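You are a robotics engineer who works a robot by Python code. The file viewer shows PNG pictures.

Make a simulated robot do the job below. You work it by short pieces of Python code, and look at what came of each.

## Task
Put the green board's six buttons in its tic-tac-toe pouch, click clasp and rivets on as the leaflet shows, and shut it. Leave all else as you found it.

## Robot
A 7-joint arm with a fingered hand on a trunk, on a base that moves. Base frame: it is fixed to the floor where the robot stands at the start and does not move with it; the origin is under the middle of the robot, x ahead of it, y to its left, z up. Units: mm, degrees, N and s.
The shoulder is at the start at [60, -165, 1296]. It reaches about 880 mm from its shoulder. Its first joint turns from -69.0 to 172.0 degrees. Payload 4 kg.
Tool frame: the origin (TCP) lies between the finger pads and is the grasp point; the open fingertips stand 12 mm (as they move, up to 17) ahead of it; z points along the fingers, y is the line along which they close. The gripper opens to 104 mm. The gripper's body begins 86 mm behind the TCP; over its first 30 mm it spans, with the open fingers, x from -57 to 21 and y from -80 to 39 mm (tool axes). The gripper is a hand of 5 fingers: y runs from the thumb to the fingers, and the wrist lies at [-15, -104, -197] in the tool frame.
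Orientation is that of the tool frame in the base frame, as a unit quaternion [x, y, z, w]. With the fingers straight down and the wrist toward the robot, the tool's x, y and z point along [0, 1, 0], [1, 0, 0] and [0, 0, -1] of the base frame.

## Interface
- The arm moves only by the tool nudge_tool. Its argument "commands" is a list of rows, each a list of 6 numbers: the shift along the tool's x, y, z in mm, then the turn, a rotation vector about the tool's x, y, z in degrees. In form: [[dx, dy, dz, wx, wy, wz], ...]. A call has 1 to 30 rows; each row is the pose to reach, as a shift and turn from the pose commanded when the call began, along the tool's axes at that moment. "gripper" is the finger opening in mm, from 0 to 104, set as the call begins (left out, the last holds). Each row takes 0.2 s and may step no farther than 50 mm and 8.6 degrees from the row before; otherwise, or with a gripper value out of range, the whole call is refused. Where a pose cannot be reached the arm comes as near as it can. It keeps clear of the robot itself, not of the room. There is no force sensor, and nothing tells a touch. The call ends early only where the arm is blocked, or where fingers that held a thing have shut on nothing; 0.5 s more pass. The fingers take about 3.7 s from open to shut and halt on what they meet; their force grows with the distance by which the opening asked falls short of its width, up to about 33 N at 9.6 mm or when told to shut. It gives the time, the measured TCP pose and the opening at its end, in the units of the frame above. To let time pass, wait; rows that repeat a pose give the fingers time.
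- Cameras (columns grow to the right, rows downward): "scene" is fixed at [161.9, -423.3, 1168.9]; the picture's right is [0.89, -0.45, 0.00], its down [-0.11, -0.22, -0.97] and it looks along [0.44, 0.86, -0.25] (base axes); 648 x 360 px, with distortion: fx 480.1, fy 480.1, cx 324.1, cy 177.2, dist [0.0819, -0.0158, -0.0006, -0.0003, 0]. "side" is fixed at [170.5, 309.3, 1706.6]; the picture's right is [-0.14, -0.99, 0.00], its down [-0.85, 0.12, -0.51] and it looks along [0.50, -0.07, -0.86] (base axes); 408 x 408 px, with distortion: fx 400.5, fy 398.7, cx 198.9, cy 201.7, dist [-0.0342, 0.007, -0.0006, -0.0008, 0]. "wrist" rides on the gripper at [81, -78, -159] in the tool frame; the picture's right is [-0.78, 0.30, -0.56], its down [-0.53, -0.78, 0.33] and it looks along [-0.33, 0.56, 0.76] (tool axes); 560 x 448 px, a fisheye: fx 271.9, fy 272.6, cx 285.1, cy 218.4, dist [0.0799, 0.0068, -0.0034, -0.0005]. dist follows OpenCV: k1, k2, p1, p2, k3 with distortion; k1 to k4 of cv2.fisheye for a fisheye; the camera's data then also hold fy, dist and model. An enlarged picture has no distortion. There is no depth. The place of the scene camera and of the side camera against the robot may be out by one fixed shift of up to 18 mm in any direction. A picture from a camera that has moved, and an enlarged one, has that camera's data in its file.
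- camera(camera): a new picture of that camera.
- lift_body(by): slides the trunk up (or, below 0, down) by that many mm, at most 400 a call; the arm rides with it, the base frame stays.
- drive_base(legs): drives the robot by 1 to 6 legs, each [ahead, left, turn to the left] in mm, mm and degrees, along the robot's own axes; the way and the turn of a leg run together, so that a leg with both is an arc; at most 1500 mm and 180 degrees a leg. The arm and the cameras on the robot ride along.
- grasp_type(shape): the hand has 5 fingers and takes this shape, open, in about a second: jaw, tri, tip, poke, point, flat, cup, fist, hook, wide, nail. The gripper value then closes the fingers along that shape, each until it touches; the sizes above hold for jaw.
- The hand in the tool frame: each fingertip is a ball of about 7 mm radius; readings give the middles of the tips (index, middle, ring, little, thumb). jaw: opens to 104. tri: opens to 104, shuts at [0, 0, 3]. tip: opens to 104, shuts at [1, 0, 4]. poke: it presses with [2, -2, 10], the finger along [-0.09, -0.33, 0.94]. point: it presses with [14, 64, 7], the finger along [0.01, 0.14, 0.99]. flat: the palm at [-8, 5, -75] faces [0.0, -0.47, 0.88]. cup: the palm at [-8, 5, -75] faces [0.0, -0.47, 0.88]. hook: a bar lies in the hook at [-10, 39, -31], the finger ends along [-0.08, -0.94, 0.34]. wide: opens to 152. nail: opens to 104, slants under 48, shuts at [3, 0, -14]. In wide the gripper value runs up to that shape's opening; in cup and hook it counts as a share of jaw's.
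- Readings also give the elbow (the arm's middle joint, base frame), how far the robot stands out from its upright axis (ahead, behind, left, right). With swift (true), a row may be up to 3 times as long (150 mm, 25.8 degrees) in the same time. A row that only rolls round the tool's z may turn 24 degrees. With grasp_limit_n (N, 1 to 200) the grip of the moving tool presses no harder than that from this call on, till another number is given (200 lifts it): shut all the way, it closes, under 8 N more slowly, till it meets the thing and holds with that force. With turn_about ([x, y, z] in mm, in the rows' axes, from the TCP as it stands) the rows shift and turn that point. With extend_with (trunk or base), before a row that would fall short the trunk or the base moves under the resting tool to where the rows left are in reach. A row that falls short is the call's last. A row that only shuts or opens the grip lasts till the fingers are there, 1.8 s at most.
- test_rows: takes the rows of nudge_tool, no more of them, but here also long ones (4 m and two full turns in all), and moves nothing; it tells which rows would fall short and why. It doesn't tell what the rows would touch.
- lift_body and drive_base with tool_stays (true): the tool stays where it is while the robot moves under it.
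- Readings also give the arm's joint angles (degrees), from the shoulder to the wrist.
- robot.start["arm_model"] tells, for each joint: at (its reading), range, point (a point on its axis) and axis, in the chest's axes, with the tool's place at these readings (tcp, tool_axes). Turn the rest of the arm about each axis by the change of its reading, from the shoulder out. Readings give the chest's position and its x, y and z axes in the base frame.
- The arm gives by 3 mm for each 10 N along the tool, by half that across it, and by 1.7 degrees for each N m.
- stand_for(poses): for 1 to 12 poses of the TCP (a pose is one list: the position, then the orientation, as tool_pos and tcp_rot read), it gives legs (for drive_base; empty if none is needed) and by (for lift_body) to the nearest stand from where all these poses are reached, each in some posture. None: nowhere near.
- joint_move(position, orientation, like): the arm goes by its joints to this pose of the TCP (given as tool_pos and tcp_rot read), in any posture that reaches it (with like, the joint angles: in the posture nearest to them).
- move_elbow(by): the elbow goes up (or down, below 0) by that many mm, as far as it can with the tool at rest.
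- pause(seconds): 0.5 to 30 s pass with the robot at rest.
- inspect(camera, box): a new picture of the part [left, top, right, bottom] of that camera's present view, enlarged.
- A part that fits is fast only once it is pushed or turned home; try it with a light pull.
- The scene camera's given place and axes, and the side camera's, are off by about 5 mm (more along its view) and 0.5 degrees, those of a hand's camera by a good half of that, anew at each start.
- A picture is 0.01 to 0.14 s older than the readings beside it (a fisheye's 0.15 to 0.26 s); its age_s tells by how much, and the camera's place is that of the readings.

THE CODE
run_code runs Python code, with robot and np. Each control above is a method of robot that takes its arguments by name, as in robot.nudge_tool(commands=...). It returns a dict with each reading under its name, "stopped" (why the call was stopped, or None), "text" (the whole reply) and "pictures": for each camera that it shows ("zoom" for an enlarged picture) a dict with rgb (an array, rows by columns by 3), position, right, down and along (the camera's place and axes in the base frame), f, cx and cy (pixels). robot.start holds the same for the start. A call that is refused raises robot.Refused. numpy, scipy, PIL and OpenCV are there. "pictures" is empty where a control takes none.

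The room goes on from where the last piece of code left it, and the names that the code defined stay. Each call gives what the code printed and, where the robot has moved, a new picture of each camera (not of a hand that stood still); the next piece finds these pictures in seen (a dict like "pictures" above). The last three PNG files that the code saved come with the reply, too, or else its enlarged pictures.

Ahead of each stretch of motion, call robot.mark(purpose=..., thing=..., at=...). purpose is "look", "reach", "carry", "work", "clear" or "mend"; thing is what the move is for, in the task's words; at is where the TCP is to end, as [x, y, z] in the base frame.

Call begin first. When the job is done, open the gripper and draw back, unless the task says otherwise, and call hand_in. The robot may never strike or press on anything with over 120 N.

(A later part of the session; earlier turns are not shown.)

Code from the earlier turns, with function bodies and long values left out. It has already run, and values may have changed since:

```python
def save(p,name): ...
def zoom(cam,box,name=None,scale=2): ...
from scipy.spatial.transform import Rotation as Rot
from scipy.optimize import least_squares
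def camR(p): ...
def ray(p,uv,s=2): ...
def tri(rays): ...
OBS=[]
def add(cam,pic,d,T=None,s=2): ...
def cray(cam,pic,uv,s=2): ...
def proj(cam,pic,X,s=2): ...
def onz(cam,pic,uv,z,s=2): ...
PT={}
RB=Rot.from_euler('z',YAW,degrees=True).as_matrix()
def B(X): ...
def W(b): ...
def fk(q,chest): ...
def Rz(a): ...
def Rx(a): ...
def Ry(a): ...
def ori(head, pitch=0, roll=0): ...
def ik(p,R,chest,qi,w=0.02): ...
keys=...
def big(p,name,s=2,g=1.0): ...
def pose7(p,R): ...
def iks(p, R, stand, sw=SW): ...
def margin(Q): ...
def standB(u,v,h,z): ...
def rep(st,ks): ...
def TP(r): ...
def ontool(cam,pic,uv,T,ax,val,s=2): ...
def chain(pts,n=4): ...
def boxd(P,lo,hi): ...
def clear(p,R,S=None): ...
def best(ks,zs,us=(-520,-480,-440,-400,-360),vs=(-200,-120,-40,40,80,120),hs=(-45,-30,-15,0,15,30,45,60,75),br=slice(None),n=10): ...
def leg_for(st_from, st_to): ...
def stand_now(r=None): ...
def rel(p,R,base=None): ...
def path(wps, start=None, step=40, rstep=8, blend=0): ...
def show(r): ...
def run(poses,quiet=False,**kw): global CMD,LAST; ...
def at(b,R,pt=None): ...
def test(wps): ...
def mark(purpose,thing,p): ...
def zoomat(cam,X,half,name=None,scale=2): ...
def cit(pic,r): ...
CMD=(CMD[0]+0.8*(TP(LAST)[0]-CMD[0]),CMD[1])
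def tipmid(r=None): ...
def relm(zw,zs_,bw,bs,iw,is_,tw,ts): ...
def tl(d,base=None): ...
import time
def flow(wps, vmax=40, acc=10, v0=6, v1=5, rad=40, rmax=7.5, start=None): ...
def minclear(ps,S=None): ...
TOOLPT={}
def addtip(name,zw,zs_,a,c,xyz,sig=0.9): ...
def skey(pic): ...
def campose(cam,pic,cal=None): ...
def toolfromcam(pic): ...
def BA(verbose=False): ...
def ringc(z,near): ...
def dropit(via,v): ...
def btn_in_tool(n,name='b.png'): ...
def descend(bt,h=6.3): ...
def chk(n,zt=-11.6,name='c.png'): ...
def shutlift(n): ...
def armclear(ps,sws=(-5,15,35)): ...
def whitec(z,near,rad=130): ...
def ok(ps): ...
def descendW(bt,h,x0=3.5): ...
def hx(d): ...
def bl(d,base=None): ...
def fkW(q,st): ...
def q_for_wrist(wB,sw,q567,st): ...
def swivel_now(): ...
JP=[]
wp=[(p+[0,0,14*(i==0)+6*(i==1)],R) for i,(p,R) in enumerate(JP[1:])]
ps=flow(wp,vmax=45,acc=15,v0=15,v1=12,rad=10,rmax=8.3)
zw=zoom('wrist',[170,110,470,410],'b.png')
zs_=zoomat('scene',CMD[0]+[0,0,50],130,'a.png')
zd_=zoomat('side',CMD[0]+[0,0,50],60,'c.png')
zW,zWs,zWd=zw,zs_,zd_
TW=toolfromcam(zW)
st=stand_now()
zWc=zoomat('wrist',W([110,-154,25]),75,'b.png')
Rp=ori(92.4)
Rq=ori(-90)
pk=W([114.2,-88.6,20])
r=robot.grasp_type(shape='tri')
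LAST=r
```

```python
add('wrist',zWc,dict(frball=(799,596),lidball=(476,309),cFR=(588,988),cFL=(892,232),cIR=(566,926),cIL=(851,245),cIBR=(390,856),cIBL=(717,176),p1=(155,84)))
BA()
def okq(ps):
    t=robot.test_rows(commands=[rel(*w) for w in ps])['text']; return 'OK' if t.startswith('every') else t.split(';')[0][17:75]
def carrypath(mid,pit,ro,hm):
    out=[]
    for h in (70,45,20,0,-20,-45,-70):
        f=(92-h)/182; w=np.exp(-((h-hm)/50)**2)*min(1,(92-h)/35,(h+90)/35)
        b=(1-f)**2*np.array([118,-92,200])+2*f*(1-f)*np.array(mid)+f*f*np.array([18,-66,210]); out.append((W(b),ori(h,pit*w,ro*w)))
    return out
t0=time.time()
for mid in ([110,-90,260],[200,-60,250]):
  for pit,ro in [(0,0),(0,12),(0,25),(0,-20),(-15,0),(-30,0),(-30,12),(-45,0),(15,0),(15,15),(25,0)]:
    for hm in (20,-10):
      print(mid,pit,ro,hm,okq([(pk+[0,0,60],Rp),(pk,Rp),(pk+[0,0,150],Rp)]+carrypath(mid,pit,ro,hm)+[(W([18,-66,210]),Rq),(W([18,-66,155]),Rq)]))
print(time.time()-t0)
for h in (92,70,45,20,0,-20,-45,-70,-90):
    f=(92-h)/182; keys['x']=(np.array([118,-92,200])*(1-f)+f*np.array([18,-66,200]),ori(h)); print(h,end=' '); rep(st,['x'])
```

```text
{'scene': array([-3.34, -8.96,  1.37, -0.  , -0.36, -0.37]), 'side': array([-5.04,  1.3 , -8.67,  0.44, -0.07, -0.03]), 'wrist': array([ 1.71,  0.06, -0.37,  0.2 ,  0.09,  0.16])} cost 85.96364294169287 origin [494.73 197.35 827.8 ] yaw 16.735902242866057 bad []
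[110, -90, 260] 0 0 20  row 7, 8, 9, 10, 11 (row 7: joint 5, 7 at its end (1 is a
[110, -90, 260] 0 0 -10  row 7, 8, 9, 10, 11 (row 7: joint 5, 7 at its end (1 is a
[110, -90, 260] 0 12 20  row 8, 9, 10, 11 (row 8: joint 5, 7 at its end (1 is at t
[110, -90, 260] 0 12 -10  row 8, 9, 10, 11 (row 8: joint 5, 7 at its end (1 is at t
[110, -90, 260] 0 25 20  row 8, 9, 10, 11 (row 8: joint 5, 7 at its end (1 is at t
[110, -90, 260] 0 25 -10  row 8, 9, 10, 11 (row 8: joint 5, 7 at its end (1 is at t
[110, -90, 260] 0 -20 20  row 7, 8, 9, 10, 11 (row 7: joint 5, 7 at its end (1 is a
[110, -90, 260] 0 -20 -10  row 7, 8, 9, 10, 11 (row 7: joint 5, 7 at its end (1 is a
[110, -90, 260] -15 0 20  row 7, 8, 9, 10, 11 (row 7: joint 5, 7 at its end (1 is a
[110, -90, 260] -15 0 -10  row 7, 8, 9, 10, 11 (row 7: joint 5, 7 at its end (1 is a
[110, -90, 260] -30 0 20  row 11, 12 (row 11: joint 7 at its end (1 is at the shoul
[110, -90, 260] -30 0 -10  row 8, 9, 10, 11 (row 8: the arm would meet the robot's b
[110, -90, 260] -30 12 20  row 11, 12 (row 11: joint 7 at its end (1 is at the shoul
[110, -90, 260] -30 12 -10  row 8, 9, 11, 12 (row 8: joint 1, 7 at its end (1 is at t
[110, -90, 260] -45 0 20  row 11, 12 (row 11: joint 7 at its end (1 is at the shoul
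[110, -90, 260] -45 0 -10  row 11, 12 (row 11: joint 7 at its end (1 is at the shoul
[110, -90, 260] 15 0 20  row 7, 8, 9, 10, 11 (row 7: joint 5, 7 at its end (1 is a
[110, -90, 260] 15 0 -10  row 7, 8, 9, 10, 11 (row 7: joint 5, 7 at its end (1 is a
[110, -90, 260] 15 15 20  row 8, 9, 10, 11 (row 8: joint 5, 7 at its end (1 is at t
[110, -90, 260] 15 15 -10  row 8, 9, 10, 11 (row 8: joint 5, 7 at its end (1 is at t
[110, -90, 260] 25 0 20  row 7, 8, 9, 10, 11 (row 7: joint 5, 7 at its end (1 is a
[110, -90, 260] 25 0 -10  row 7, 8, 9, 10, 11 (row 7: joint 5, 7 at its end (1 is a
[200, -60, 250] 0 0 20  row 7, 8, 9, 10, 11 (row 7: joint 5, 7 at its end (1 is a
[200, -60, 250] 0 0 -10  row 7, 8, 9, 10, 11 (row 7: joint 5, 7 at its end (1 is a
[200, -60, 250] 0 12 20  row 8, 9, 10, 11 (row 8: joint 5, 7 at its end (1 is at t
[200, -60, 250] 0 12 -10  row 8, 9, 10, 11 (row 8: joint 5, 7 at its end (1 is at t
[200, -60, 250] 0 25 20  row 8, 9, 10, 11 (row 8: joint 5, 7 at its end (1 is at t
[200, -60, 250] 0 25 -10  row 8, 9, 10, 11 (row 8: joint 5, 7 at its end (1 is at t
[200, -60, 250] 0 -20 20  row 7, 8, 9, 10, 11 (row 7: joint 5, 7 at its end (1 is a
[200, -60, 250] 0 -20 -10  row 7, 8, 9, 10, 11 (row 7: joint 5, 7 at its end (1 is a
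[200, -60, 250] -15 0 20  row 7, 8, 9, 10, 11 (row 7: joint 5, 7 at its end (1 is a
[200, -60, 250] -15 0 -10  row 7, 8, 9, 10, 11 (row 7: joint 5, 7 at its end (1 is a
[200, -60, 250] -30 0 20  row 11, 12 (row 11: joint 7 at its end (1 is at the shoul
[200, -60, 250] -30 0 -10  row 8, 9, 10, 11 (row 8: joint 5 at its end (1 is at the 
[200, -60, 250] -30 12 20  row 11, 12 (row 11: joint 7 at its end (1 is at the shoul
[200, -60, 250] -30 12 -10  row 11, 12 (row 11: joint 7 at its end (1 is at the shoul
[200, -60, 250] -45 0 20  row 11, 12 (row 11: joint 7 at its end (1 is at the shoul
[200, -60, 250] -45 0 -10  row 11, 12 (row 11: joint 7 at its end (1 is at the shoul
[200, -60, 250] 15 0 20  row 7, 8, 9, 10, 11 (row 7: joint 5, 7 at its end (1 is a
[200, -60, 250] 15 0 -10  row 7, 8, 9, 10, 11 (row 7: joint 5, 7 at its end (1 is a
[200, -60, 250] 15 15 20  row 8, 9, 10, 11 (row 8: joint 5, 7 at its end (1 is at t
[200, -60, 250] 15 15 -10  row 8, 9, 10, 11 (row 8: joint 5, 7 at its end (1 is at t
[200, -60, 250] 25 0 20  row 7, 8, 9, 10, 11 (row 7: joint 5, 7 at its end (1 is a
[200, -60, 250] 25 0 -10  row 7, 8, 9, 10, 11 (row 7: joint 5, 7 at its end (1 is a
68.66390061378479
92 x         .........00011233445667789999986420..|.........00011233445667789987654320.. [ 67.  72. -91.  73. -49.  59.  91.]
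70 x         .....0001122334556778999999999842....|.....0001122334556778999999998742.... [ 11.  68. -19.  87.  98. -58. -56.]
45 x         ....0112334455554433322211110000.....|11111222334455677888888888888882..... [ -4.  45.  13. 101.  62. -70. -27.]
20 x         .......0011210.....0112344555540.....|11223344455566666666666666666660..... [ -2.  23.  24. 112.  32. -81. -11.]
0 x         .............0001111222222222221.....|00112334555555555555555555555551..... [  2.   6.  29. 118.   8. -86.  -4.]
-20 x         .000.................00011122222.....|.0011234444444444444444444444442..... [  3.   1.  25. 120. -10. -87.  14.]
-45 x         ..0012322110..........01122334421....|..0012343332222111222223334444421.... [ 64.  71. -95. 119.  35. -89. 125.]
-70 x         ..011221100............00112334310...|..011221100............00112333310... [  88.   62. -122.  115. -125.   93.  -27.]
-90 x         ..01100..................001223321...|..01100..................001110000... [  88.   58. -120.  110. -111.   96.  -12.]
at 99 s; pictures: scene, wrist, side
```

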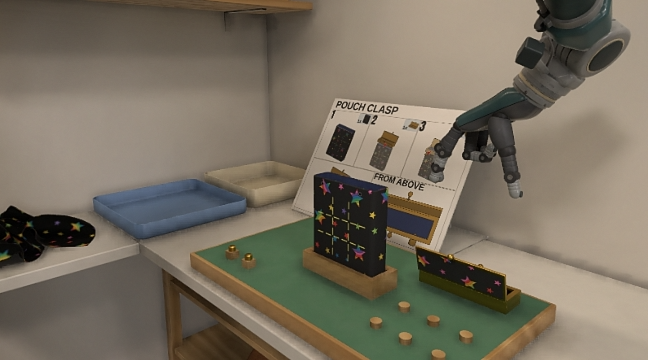

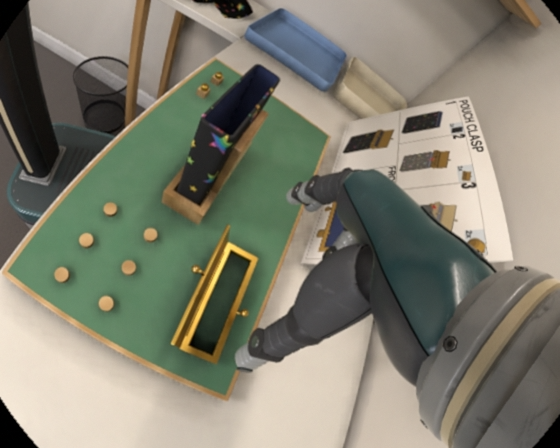

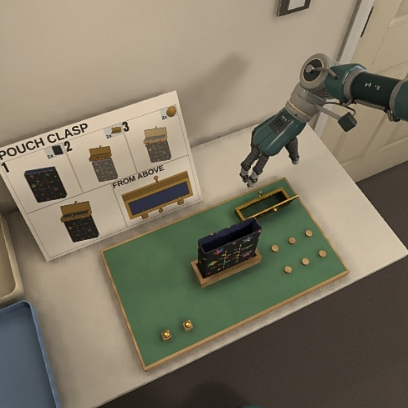

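```python
for pit,ro in [(0,0),(8,0),(-8,0),(0,-5),(8,-5),(8,5)]:
    keys['x']=([18,-66,180],ori(-90,pit,ro)); print(pit,ro,end=' '); rep(st,['x'])
    Rp_=ori(92.4,pit,ro);Rq_=ori(-90,pit,ro)
    t=robot.test_rows(commands=[rel(*w) for w in [(pk+[0,0,60],Rp_),(pk,Rp_),(pk+[0,0,150],Rp_)]+carrypath([110,-90,260],-32,0,20)+[(W([18,-66,200]),Rq_),(W([18,-66,155]),Rq_)]])['text']; print(t.split('\n')[0][:170])
```

```text
0 0 x         ..01110..................0112334210..|..01110..................01111000.... [  90.   55. -127.  108. -110.   91.  -10.]
would fall short: row 11, 12 (row 11: joint 7 at its end (1 is at the shoulder); short by 3.0 mm and 35.0 degrees; another posture of the arm reaches the last pose; with 
8 0 x         .001100................01123345320...|.001100................01122211100... [  86.   62. -119.  110. -113.   88.  -15.]
would fall short: row 11, 12 (row 11: joint 7 at its end (1 is at the shoulder); short by 4.0 mm and 39.0 degrees; another posture of the arm reaches the last pose; with 
-8 0 x         ..011100...................01123210..|..011100...................0000...... [  87.   50. -126.  105. -110.   99.   -8.]
would fall short: row 11, 12 (row 11: joint 7 at its end (1 is at the shoulder); short by 3.0 mm and 30.0 degrees; another posture of the arm reaches the last pose; with 
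0 -5 x         .00110...................0012334210..|.00110...................0012211110.. [  90.   54. -126.  104. -106.   92.  -16.]
would fall short: row 11, 12 (row 11: joint 7 at its end (1 is at the shoulder); short by 3.0 mm and 43.0 degrees; another posture of the arm reaches the last pose; with 
8 -5 x         .01100.................00122345320...|.01100.................00122222210... [  86.   61. -119.  106. -108.   89.  -20.]
would fall short: row 11, 12 (row 11: joint 7 at its end (1 is at the shoulder); short by 3.0 mm and 47.0 degrees; another posture of the arm reaches the last pose; with 
8 5 x         ..011100..............001223445310...|..011100..............001221100...... [  86.   63. -120.  113. -118.   87.  -10.]
would fall short: row 11, 12 (row 11: joint 3, 7 at its end (1 is at the shoulder); short by 3.0 mm and 27.0 degrees; another posture of the arm reaches the last pose; wi
at 99 s; pictures: scene, wrist, side
```

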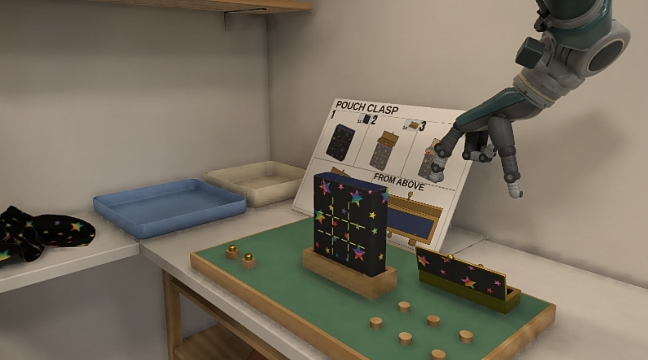

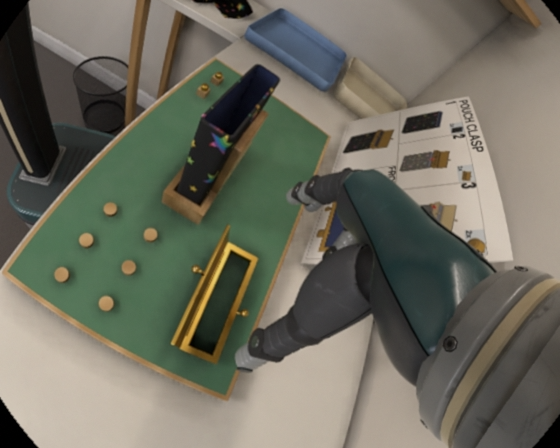

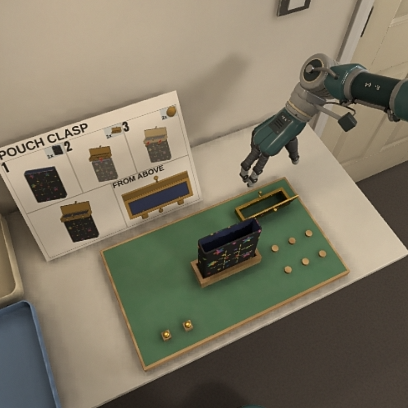

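```python
def carry2(pit,z=230):
    out=[]
    for h in (120,150,180,210,240):
        f=(h-92)/178; b=(1-f)**2*np.array([114,-89,z-60])+2*f*(1-f)*np.array([0,-110,z])+f*f*np.array([18,-66,z-25]); out.append((W(b),ori(h,pit)))
    return out
for pit in (0,5):
    for p,R in carry2(pit): keys['x']=(B(p),R); rep(st,['x'])
    print(okq([(pk+[0,0,60],ori(92.4,pit)),(pk,ori(92.4,pit)),(pk+[0,0,130],ori(92.4,pit))]+carry2(pit)+[(W([18,-66,200]),ori(269,pit)),(W([18,-66,155]),ori(270,pit))]))
for k in ['cFR','cFL','cIR','cIL','cIBR','cIBL','cBLb','cBRb','cFLb','frball','lidball']: print(k,B(PT[k]))
TW=toolfromcam(zW);print('true-cmd',(TW[0]-CMD[0])@RB,np.degrees(Rot.from_matrix(TW[1]@CMD[1].T).as_rotvec())@RB)
```

```text
x         ...............001223344566778864310.|...............001223344566777654310. [  74.   68. -103.   70.  -48.   72.   68.]
x         ....................001223344565421..|....................001223344565421.. [  80.   65. -107.   73.  125.  -85. -130.]
x         ........................01123345320..|........................01123344320.. [  90.   61. -121.   80.  -62.   90.   33.]
x         ..........................012234310..|..........................012222110.. [  93.   58. -124.   90.  -75.   93.   19.]
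x         00........................011234210..|00................................... [  95.   56. -127.  101.  -90.   94.    5.]
OK
x         ...............01122344556778886420..|...............01122344556778876420.. [ 69.  69. -94.  75. -57.  71.  74.]
x         ...................0011233455665310..|...................0011233455665310.. [  82.   67. -110.   79.  121.  -80. -126.]
x         .......................012234454210..|.......................012234454210.. [  87.   65. -114.   86.  -69.   88.   37.]
x         ........................0012334421...|........................0012222221... [  90.   63. -117.   94.  -81.   92.   21.]
x         00.......................011234320...|00................................... [  91.   62. -120.  104.  -95.   94.    4.]
OK
cFR [ 142.53 -224.04   20.61]
cFL [136.51 -83.84  20.67]
cIR [ 134.83 -217.23   20.35]
cIL [129.72 -91.04  20.67]
cIBR [ 104.92 -218.5    20.47]
cIBL [ 99.61 -91.98  20.56]
cBLb [ 92.25 -85.99   0.03]
cBRb [  98.26 -225.75   -0.02]
cFLb [136.28 -83.94  -0.02]
frball [ 145.88 -158.68   32.3 ]
lidball [  70.72 -151.7    68.16]
true-cmd [-1.16  0.27 -0.28] [ 0.15  0.26 -0.27]
at 99 s; pictures: scene, wrist, side
```

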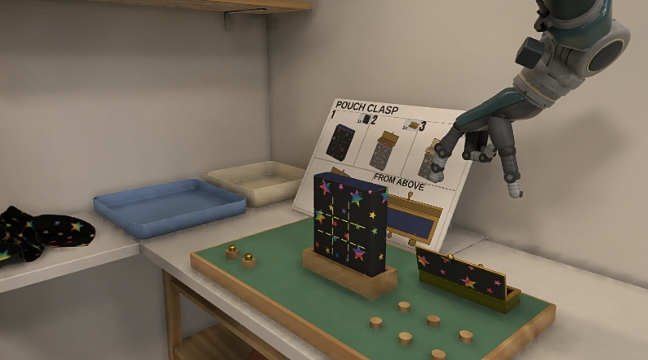

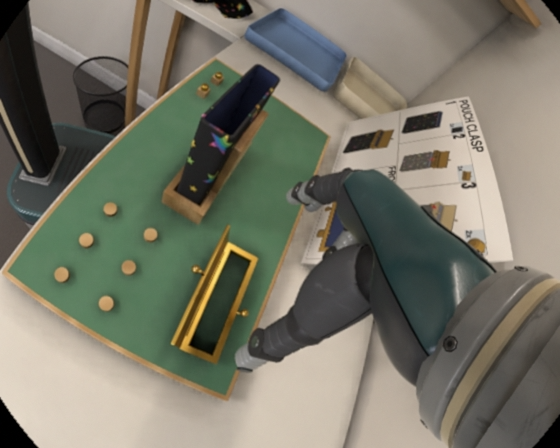

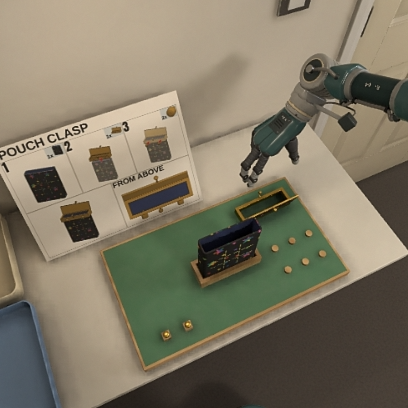

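```python
Rp=ori(92.6); tg=(W([114.5+1.2,-88.2-0.4,42]),Rp); mark('reach','clasp',tg[0])
ps=flow([(W([120,-90,100]),Rp),tg],vmax=16,acc=4,v0=8,v1=3,rad=25); print(len(ps))
run(ps,gripper=22); print(LAST['fingertips'])
zw=zoomat('wrist',W([114,-100,30]),75,'b.png'); cit(zw,LAST); zs_=zoomat('scene',CMD[0]+[0,0,20],75,'a.png'); zd_=zoomat('side',CMD[0]+[0,0,10],35,'c.png')
```

```text
13
t 101.5 stopped None tcpB [114.46 -88.13  42.5 ] err [-1.24  0.47  0.5 ] roterrB [ 0.26  0.2  -0.2 ] grip 21.5
  q [48.7, 54.6, -86.0, 47.3, -40.3, 55.4, 70.7] elbowB [-122. -218.  440.] chest z 1406.3
  idx [ 8.8 18.4  4.1] thumb [ -0.1 -18.8   3.2] B: [104.89 -70.09  38.51] [ 115.34 -106.89   39.21]
[[8.8, 18.4, 4.1], [-8.5, 17.8, 3.7], [-24.7, -6.4, -54.4], [-36.1, -7.1, -61.8], [-0.1, -18.8, 3.2]]
at 102 s; pictures: scene, wrist, side, b.png, a.png, c.png
```

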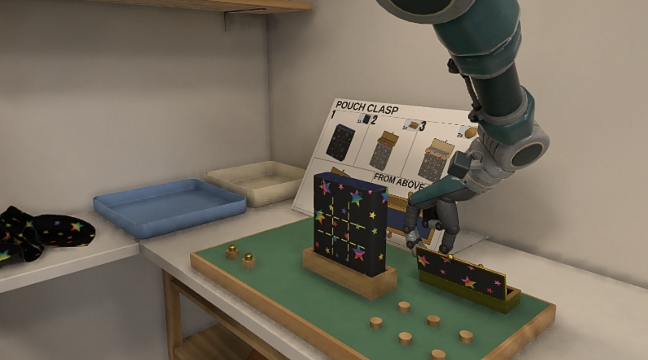

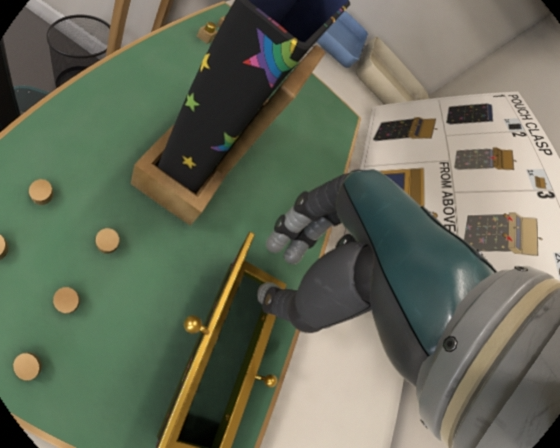

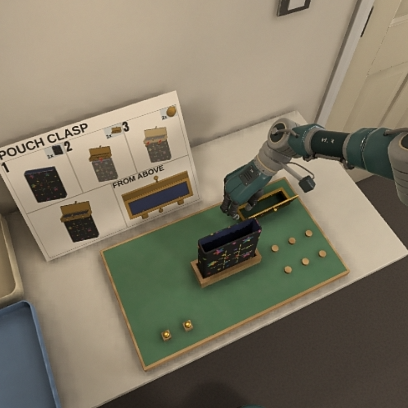

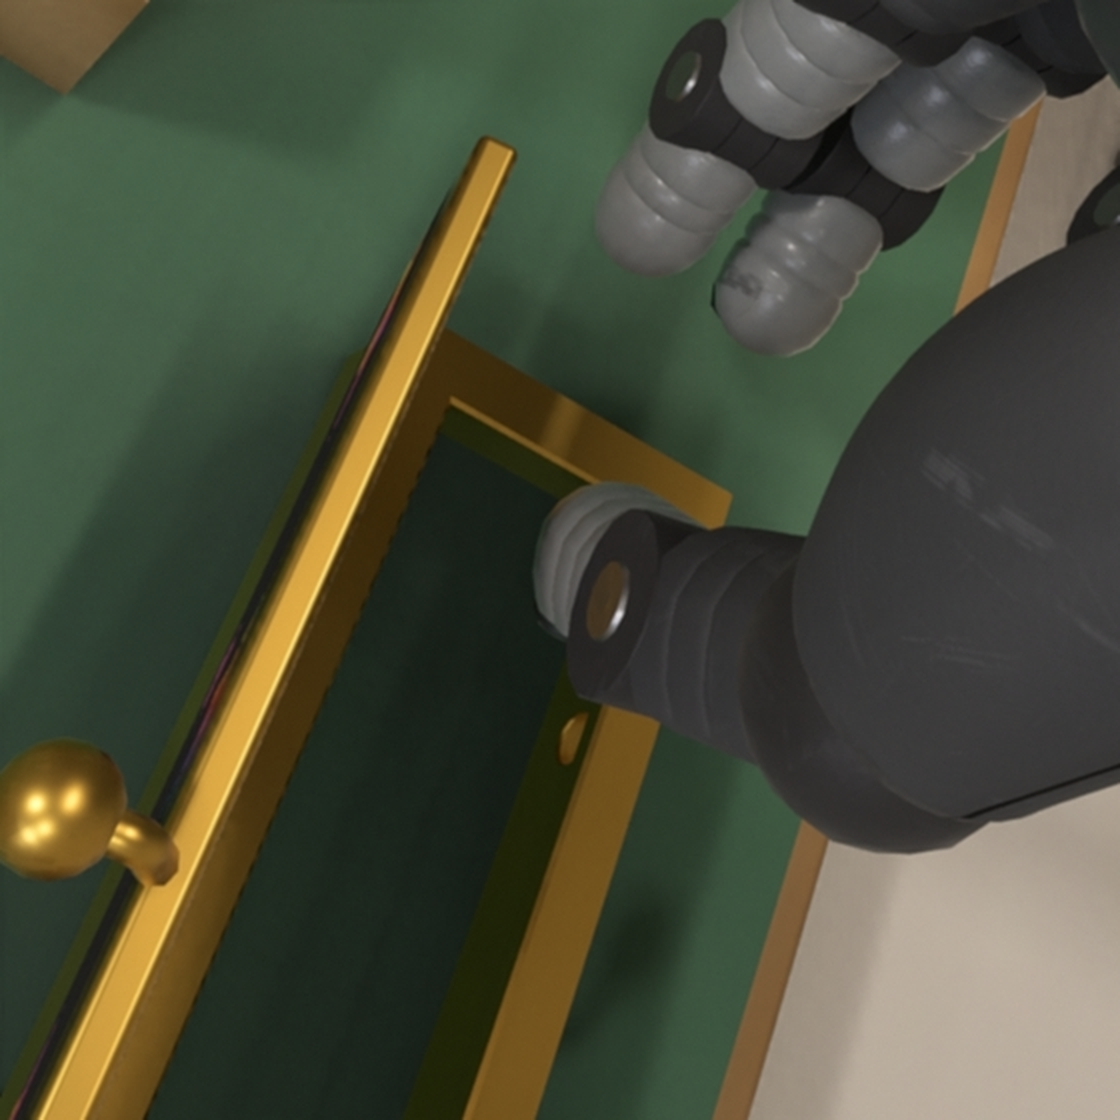

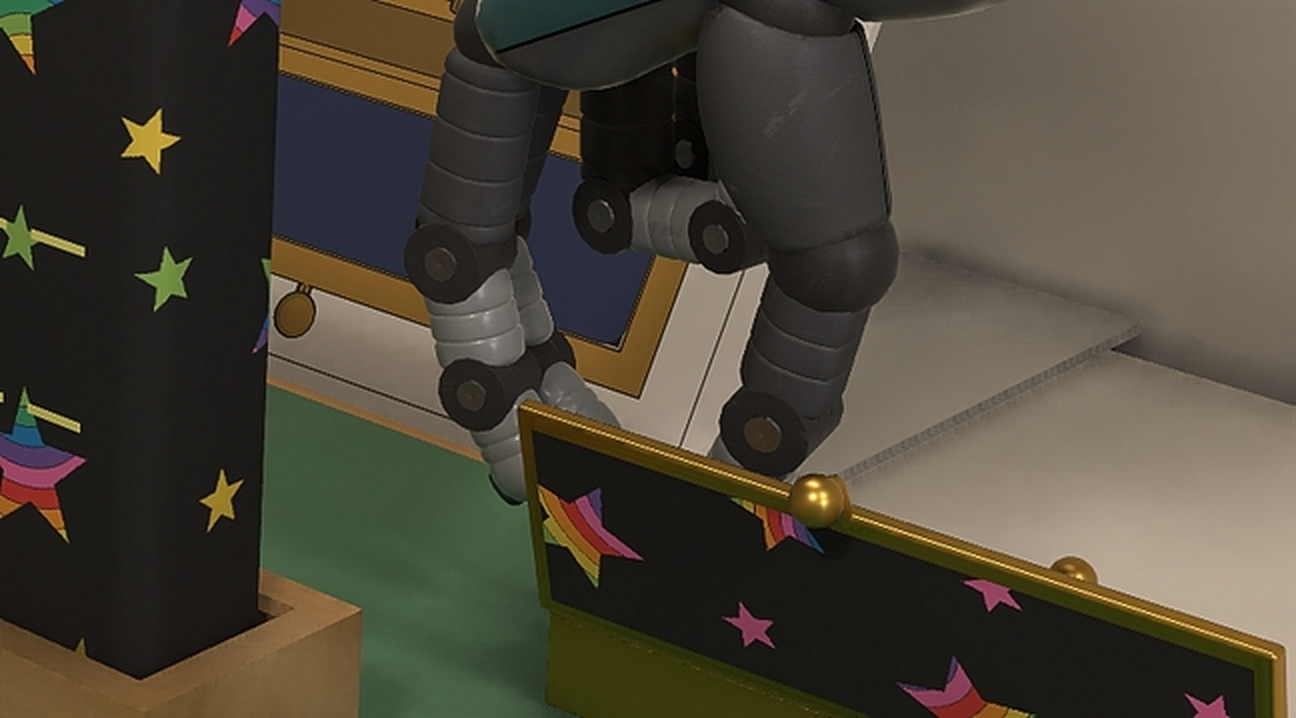

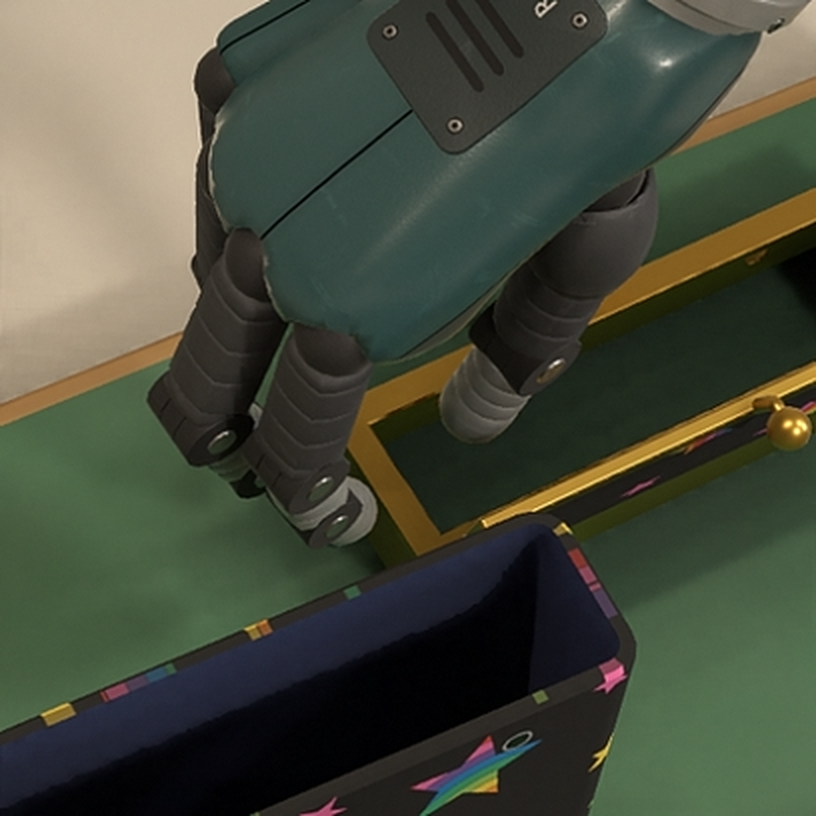

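```python
print(proj('wrist',zw,[PT['cFL'],PT['lidball']]),'obs (733,495) (60,810)')
run(flow([(W([115.7,-88.6,19.8]),Rp)],vmax=10,acc=4,v0=6,v1=3))
run([CMD],gripper=0)
print(LAST['fingertips'])
def clasp_pics():
    global zw,zs_,zd_
    c=CMD[0]+CMD[1]@np.array([0,-66,-5.])
    zw=zoom('wrist',[120,225,343,448],'b.png'); cit(zw,LAST); zs_=zoomat('scene',c,68,'a.png'); zd_=zoomat('side',c,45,'c.png')
clasp_pics()
```

```text
[[739.7  493.45]
 [ 63.85 806.95]] obs (733,495) (60,810)
t 102.6 stopped None tcpB [113.45 -88.03  20.2 ] err [-2.25  0.57  0.4 ] roterrB [ 0.26  0.2  -0.2 ] grip 21.5
  q [46.6, 50.5, -84.9, 40.3, -38.9, 56.8, 67.0] elbowB [-117. -202.  422.] chest z 1406.3
  idx [ 8.8 18.4  4.1] thumb [ -0.1 -18.8   3.2] B: [103.87 -70.    16.21] [ 114.33 -106.8    16.91]
t 104.2 stopped None tcpB [113.81 -88.56  19.8 ] err [-1.89  0.04 -0.  ] roterrB [ 0.37  0.19 -0.2 ] grip 1.2
  q [46.6, 50.4, -84.8, 40.0, -38.9, 56.9, 66.8] elbowB [-119. -202.  419.] chest z 1406.3
  idx [9.2 7.1 4.3] thumb [ 1.7 -6.4  2.6] B: [104.31 -81.82  15.57] [112.38 -95.01  17.16]
[[9.2, 7.1, 4.3], [-8.3, 6.3, 3.7], [-24.9, -6.7, -59.5], [-36.2, -6.8, -67.7], [1.7, -6.4, 2.6]]
at 104 s; pictures: scene, wrist, side, b.png, a.png, c.png
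```

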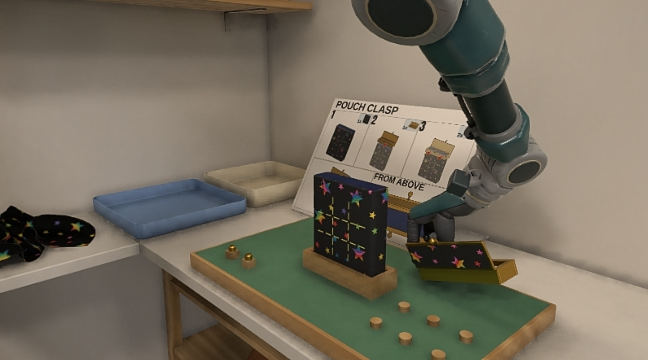

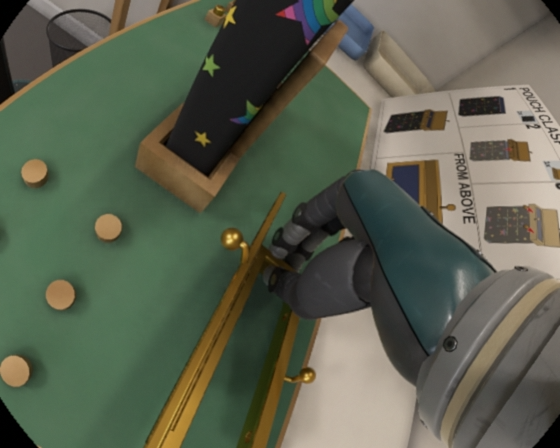

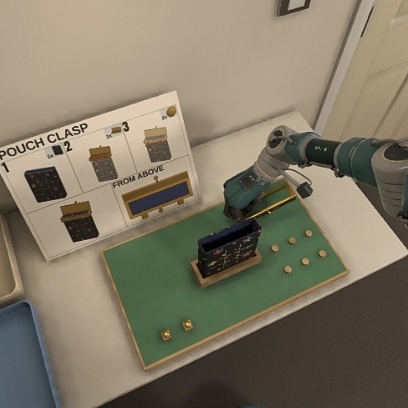

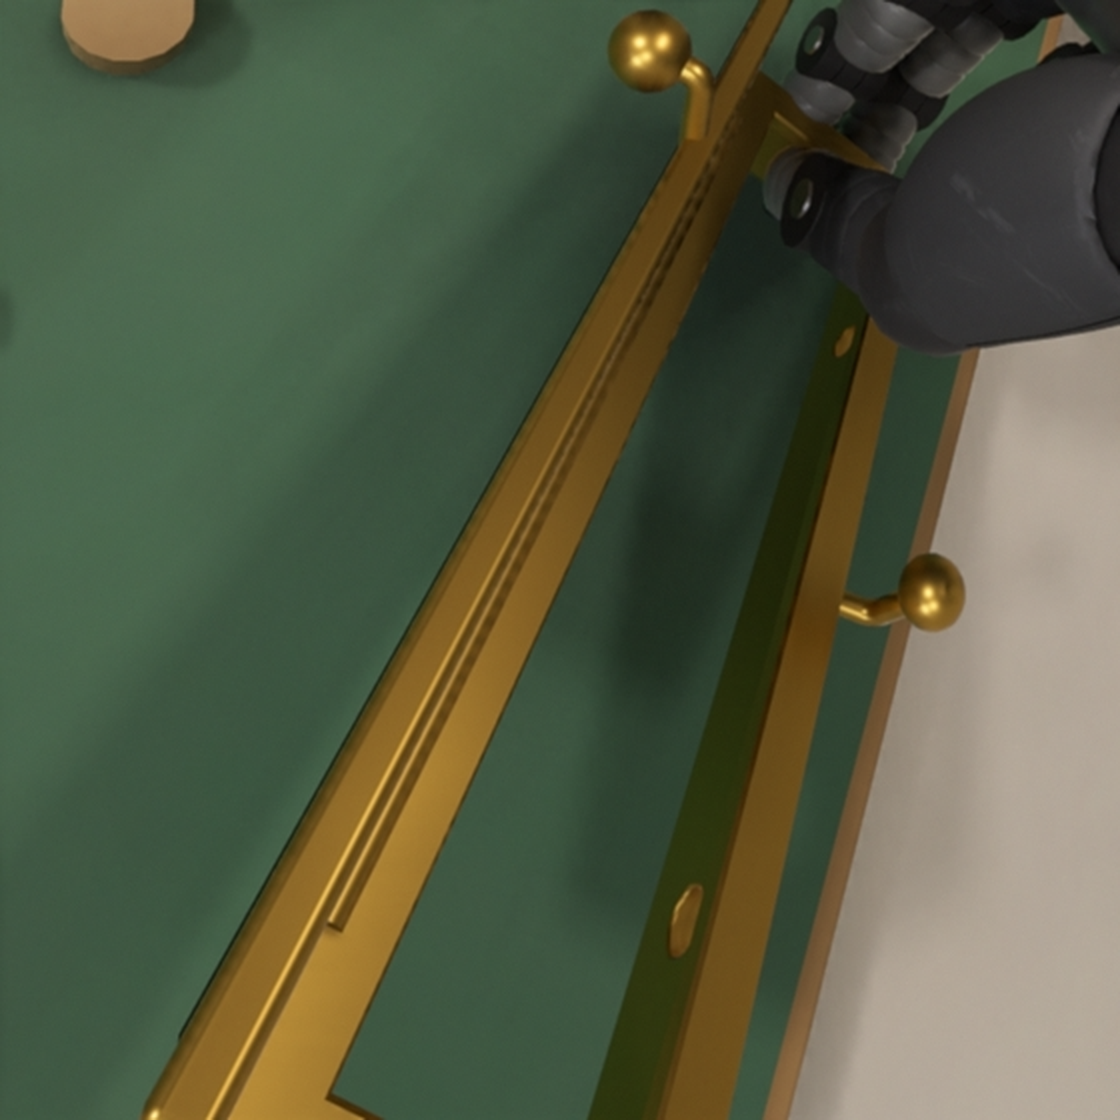

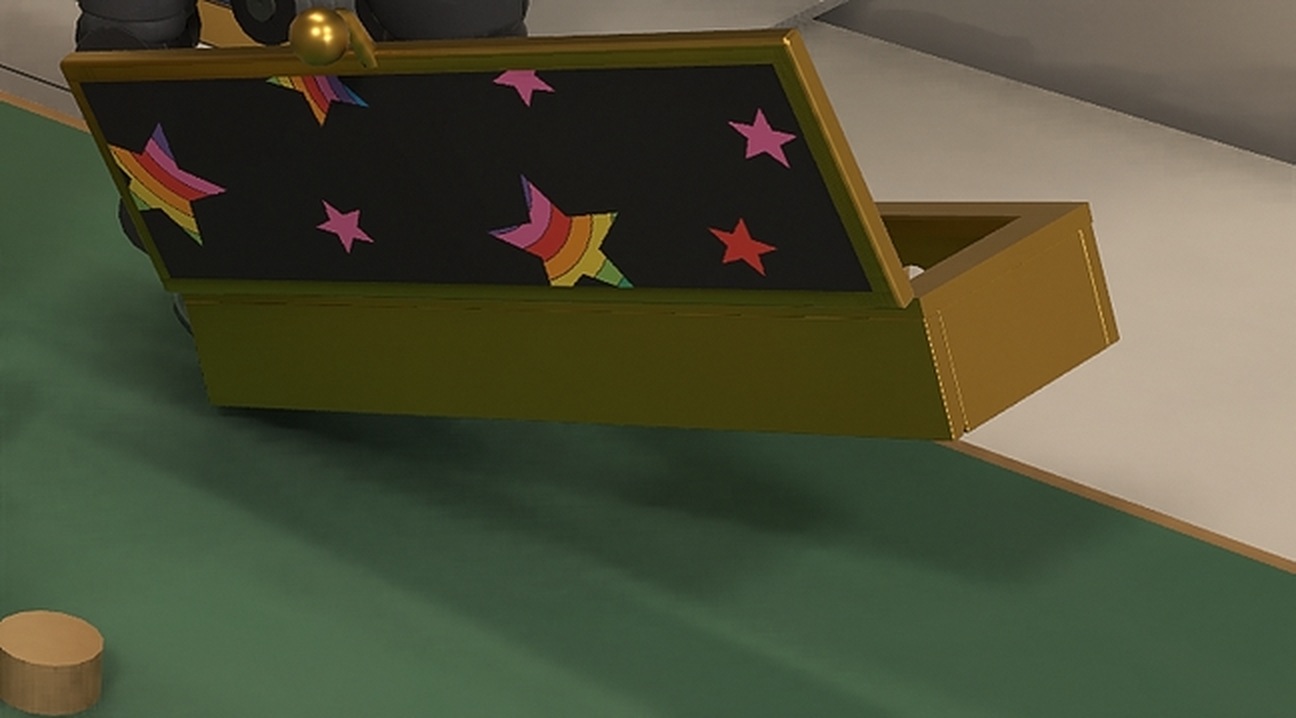

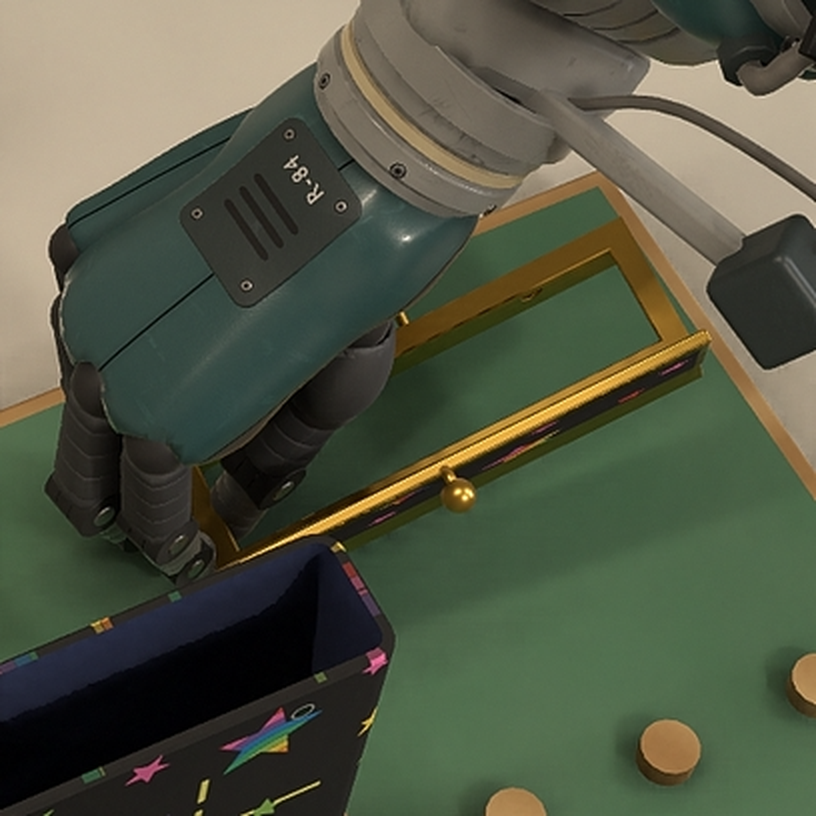

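```python
c0=np.array([117.35,-154.85,0]); Rm=Rz(180-2.45)
CM={k:Rm@(B(PT[k])-c0) for k in ['cFR','cFL','cIR','cIL','cIBR','cIBL','cBLb','cBRb','cFLb','frball','lidball']}; print(CM)
# model in mounted orientation: x back, y left; near (held) end is right (-y)
L2_,W2_,H_=70.05,22.1,20.55
CM={'frball':CM['frball'],'lidball':CM['lidball']}
for a,sx in (('F',-1),('B',1)):
    for b_,sy in (('L',1),('R',-1)):
        CM[a+b_+'t']=np.array([sx*W2_,sy*L2_,H_]); CM[a+b_+'b']=np.array([sx*W2_,sy*L2_,0]); CM[a+b_+'i']=np.array([sx*15.0,sy*63.1,H_])
def fitpose(obs,M,init):
    rs=[(cray(c,z,uv),M[k],c,k) for c,z,d in obs for k,uv in d.items()]
    def f(x):
        R=Rot.from_rotvec(x[3:]).as_matrix()@init[1]; return np.concatenate([np.cross(x[:3]+R@m-o,d) for (o,d),m,_,_ in rs])
    s=least_squares(f,np.r_[init[0],0,0,0],loss='soft_l1',f_scale=0.5); e=np.linalg.norm(s.fun.reshape(-1,3),axis=1)
    print('res',[(r[2][:2],r[3],round(float(x),1)) for r,x in zip(rs,e)])
    return s.x[:3],Rot.from_rotvec(s.x[3:]).as_matrix()@init[1]
def eul(R): return Rot.from_matrix(RB.T@R).as_euler('ZYX',degrees=True)
Cp=fitpose([('wrist',zw,dict(frball=(932,592),lidball=(650,51),BLi=(326,1097))),('scene',zs_,dict(lidball=(318,36),BRb=(211,406),BLb=(955,441),FLb=(1120,338),FLt=(1089,202))),('side',zd_,dict(lidball=(458,495),FLt=(622,218),FLi=(613,250)))],CM,(W(c0),RB@Rm.T))
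print(B(Cp[0]),eul(Cp[1])); Tc=toolfromcam(zw)
CIN=(Tc[1].T@(Cp[0]-Tc[0]),Tc[1].T@Cp[1]); print(CIN)
for t in np.array(LAST['fingertips'])[[0,1,4]]: print(CIN[1].T@(t-CIN[0]))
```

```text
{'cFR': array([-22.2 ,  70.2 ,  20.61]), 'cFL': array([-22.18, -70.13,  20.67]), 'cIR': array([-14.8 ,  63.07,  20.35]), 'cIL': array([-15.08, -63.22,  20.67]), 'cIBR': array([15.14, 63.06, 20.47]), 'cIBL': array([ 15.03, -63.57,  20.56]), 'cBLb': array([ 22.13, -69.87,   0.03]), 'cBRb': array([22.11, 70.02, -0.02]), 'cFLb': array([-21.94, -70.03,  -0.02]), 'frball': array([-28.34,   5.05,  32.3 ]), 'lidball': array([46.45, -5.14, 68.16])}
res [('wr', 'frball', 2.2), ('wr', 'lidball', 4.2), ('wr', 'BLi', 7.1), ('sc', 'lidball', 0.2), ('sc', 'BRb', 0.3), ('sc', 'BLb', 0.6), ('sc', 'FLb', 0.2), ('sc', 'FLt', 0.5), ('si', 'lidball', 0.4), ('si', 'FLt', 0.5), ('si', 'FLi', 0.4)]
[ 108.78 -157.44   26.86] [176.39   2.69  19.68]
(array([  9.23, -69.34,  -7.8 ]), array([[ 0.99,  0.11,  0.01],
       [ 0.1 , -0.93,  0.34],
       [ 0.05, -0.34, -0.94]]))
[  8.56 -75.47  14.8 ]
[ -8.94 -76.54  14.92]
[ -0.39 -63.16  11.71]
at 104 s; pictures: none, as the robot has not moved
```

```python
clasp_pics()
```

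```text
at 104 s; pictures: b.png, a.png, c.png
```

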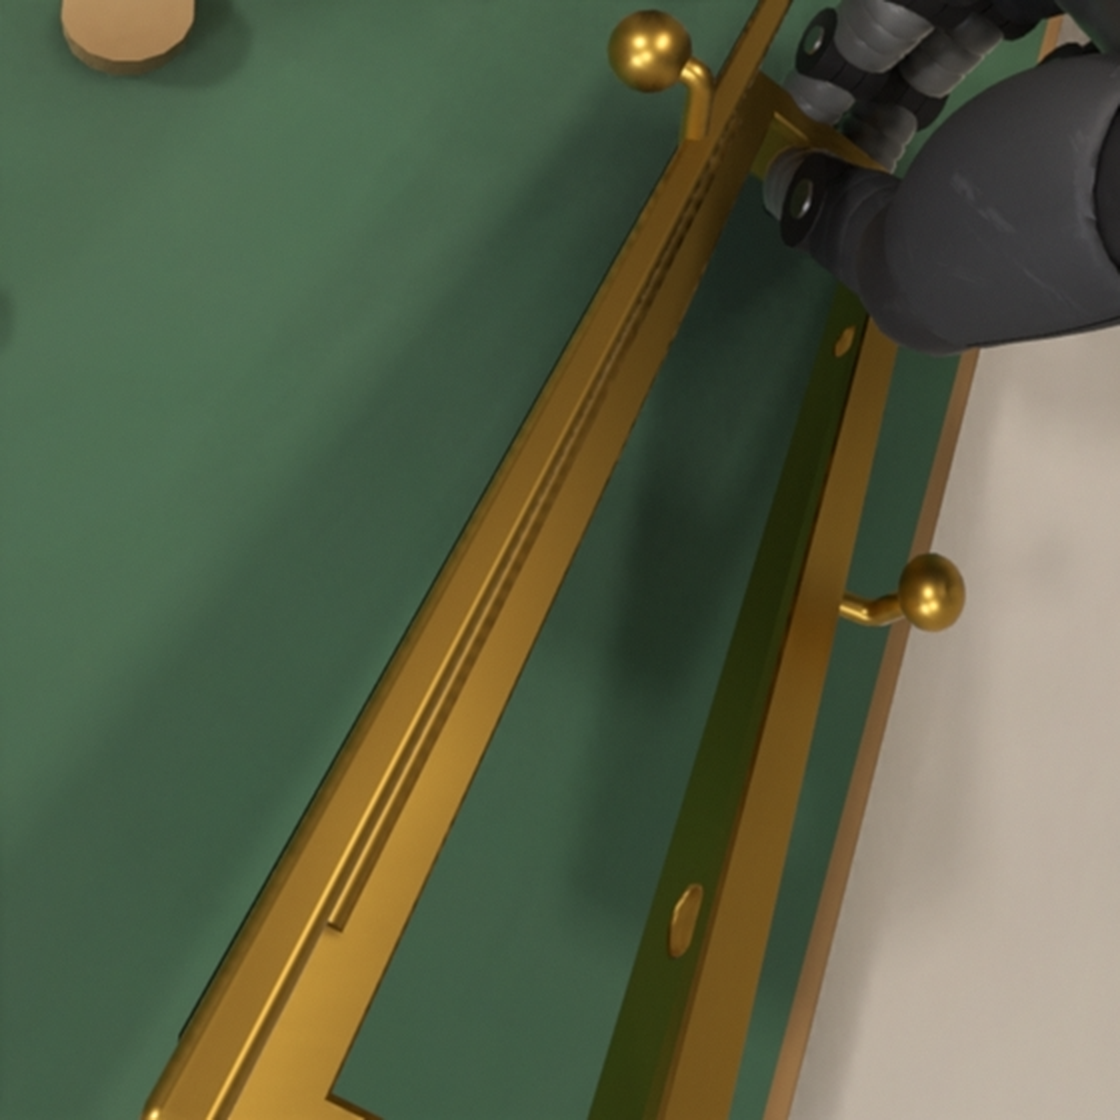

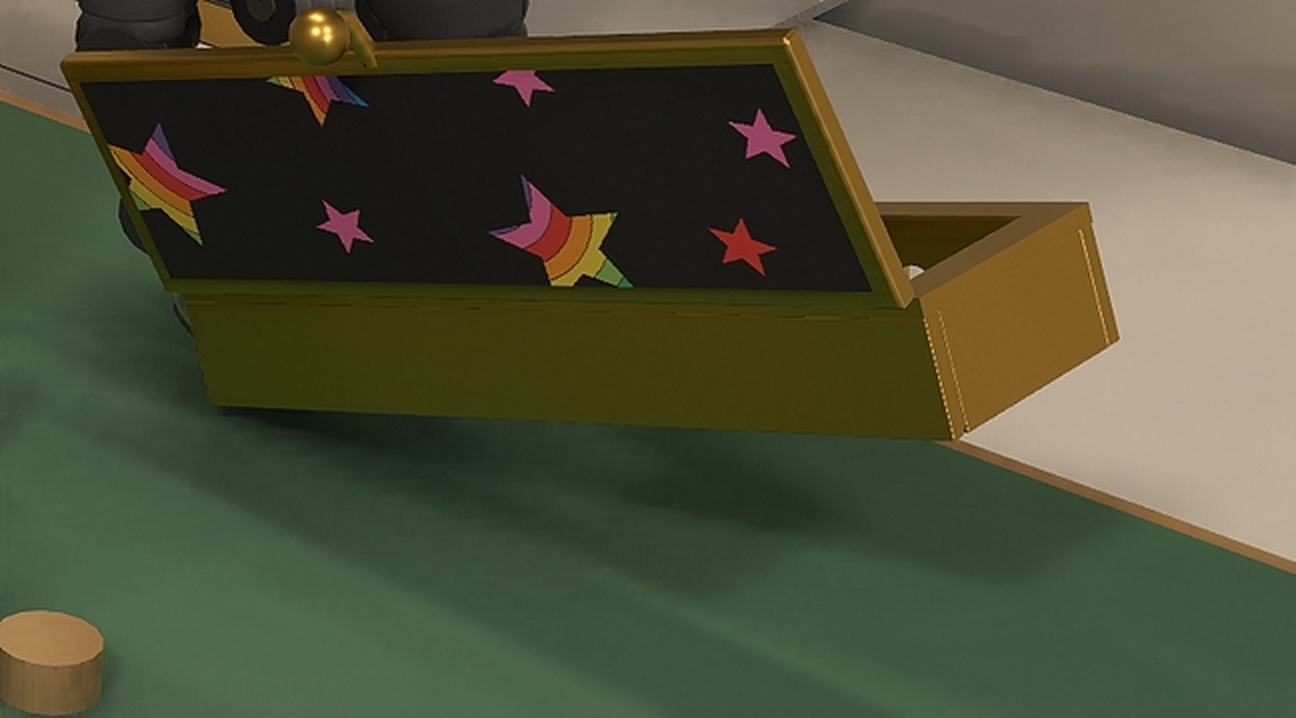

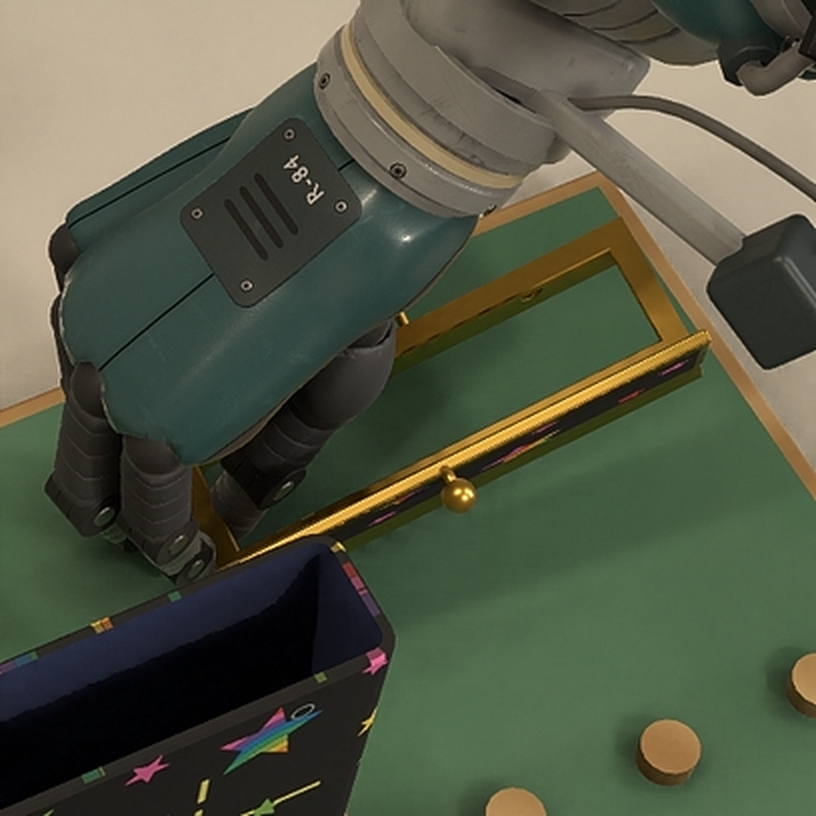

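```python
def toolfor(cb,yaw=0,pit=0,rol=0):
    Rc=RB@Rot.from_euler('ZYX',[yaw,pit,rol],degrees=True).as_matrix(); R=Rc@CIN[1].T; return (W(cb)-R@CIN[0],R)
def carry3():
    wps=[bl([0,-5,40]),bl([0,-25,110])]
    for yw,c,tilt in [(205,[115,-175,200],20),(235,[105,-140,225],20),(270,[90,-100,230],20),(305,[60,-55,222],16),(335,[35,-20,205],9),(360,[18,0,188],2)]: wps.append(toolfor(c,yw,0,tilt))
    return wps
for w in carry3()+[toolfor([18,0,168]),toolfor([18,0,152],0,0,-3)]: keys['x']=(B(w[0]),w[1]); print(B(w[0]).round(0),end=''); rep(st,['x'])
print(okq(carry3()[:-1]+[toolfor([18,0,188],355),toolfor([18,0,168],355),toolfor([18,0,152],355,0,-3)]))
```

```text
[116. -94.  60.]x         .....01233344455667778899999999997643|22222223333444556677788999987654210.. [ 33.  53. -49.  51. -68.  65.  80.]
[ 116. -114.  130.]x         .....00011122334455667788999999975320|00000000111223344556677889987654320.. [ 57.  67. -89.  62. -44.  58.  79.]
[  87. -111.  192.]x         ................00112234455667765310.|................00112234455667654310. [  74.   66. -102.   65.  -48.   78.   66.]
[ 49. -99. 217.]x         .....................00122334455320..|.....................00122334455320.. [  83.   65. -110.   75.  -56.   87.   53.]
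[ 20. -98. 222.]x         .........................0112344210..|.........................0112344210.. [  94.   61. -124.   86.  -66.   92.   34.]
[  2. -94. 219.]x         ...........................01123210..|...........................01111110.. [  94.   57. -125.   96.  -81.   98.   17.]
[  4. -83. 210.]x         .000.........................012210..|.000................................. [  95.   49. -132.  102.  -94.  100.    4.]
[ 16. -69. 202.]x         ..0012110.....................01210..|..0012110.....................0...... [   9.  -11.   11.  107.  109.  102. -109.]
[ 16. -68. 184.]x         ..0012210.....................01110..|..0012210.....................0...... [   8.  -11.   10.  104.  108.  101. -105.]
[ 16. -67. 172.]x         ..00122100....................001210.|..00122100....................0...... [   7.  -11.    9.  100.  106.  100. -102.]
OK
at 104 s; pictures: scene, wrist, side
```

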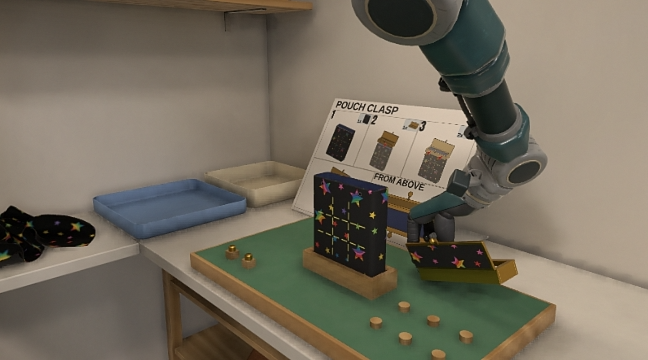

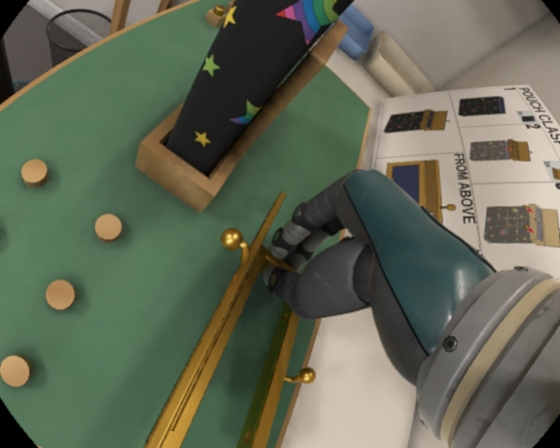

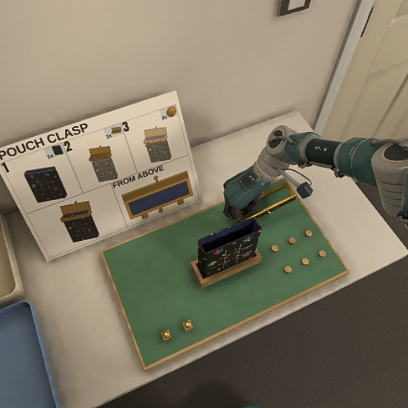

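```python
mark('carry','clasp',toolfor([18,0,155])[0])
run(flow([bl([0,-1,18])],vmax=5,acc=2,v0=2,v1=3)); print(LAST['fingertips'])
clasp_pics()
```

```text
t 105.7 stopped None tcpB [114.03 -89.25  38.1 ] err [-1.67  0.35  0.3 ] roterrB [ 0.37  0.19 -0.09] grip 1.3
  q [48.0, 53.8, -85.5, 45.7, -40.0, 55.8, 69.7] elbowB [-120. -215.  434.] chest z 1406.3
  idx [8.3 7.3 3.6] thumb [ 1.3 -5.9  2.6] B: [105.4  -82.3   34.57] [112.98 -95.18  35.46]
[[8.3, 7.3, 3.6], [-9.5, 5.3, 3.1], [-24.7, -3.8, -64.8], [-37.4, -5.3, -69.9], [1.3, -5.9, 2.6]]
at 106 s; pictures: scene, wrist, side, b.png, a.png, c.png
```

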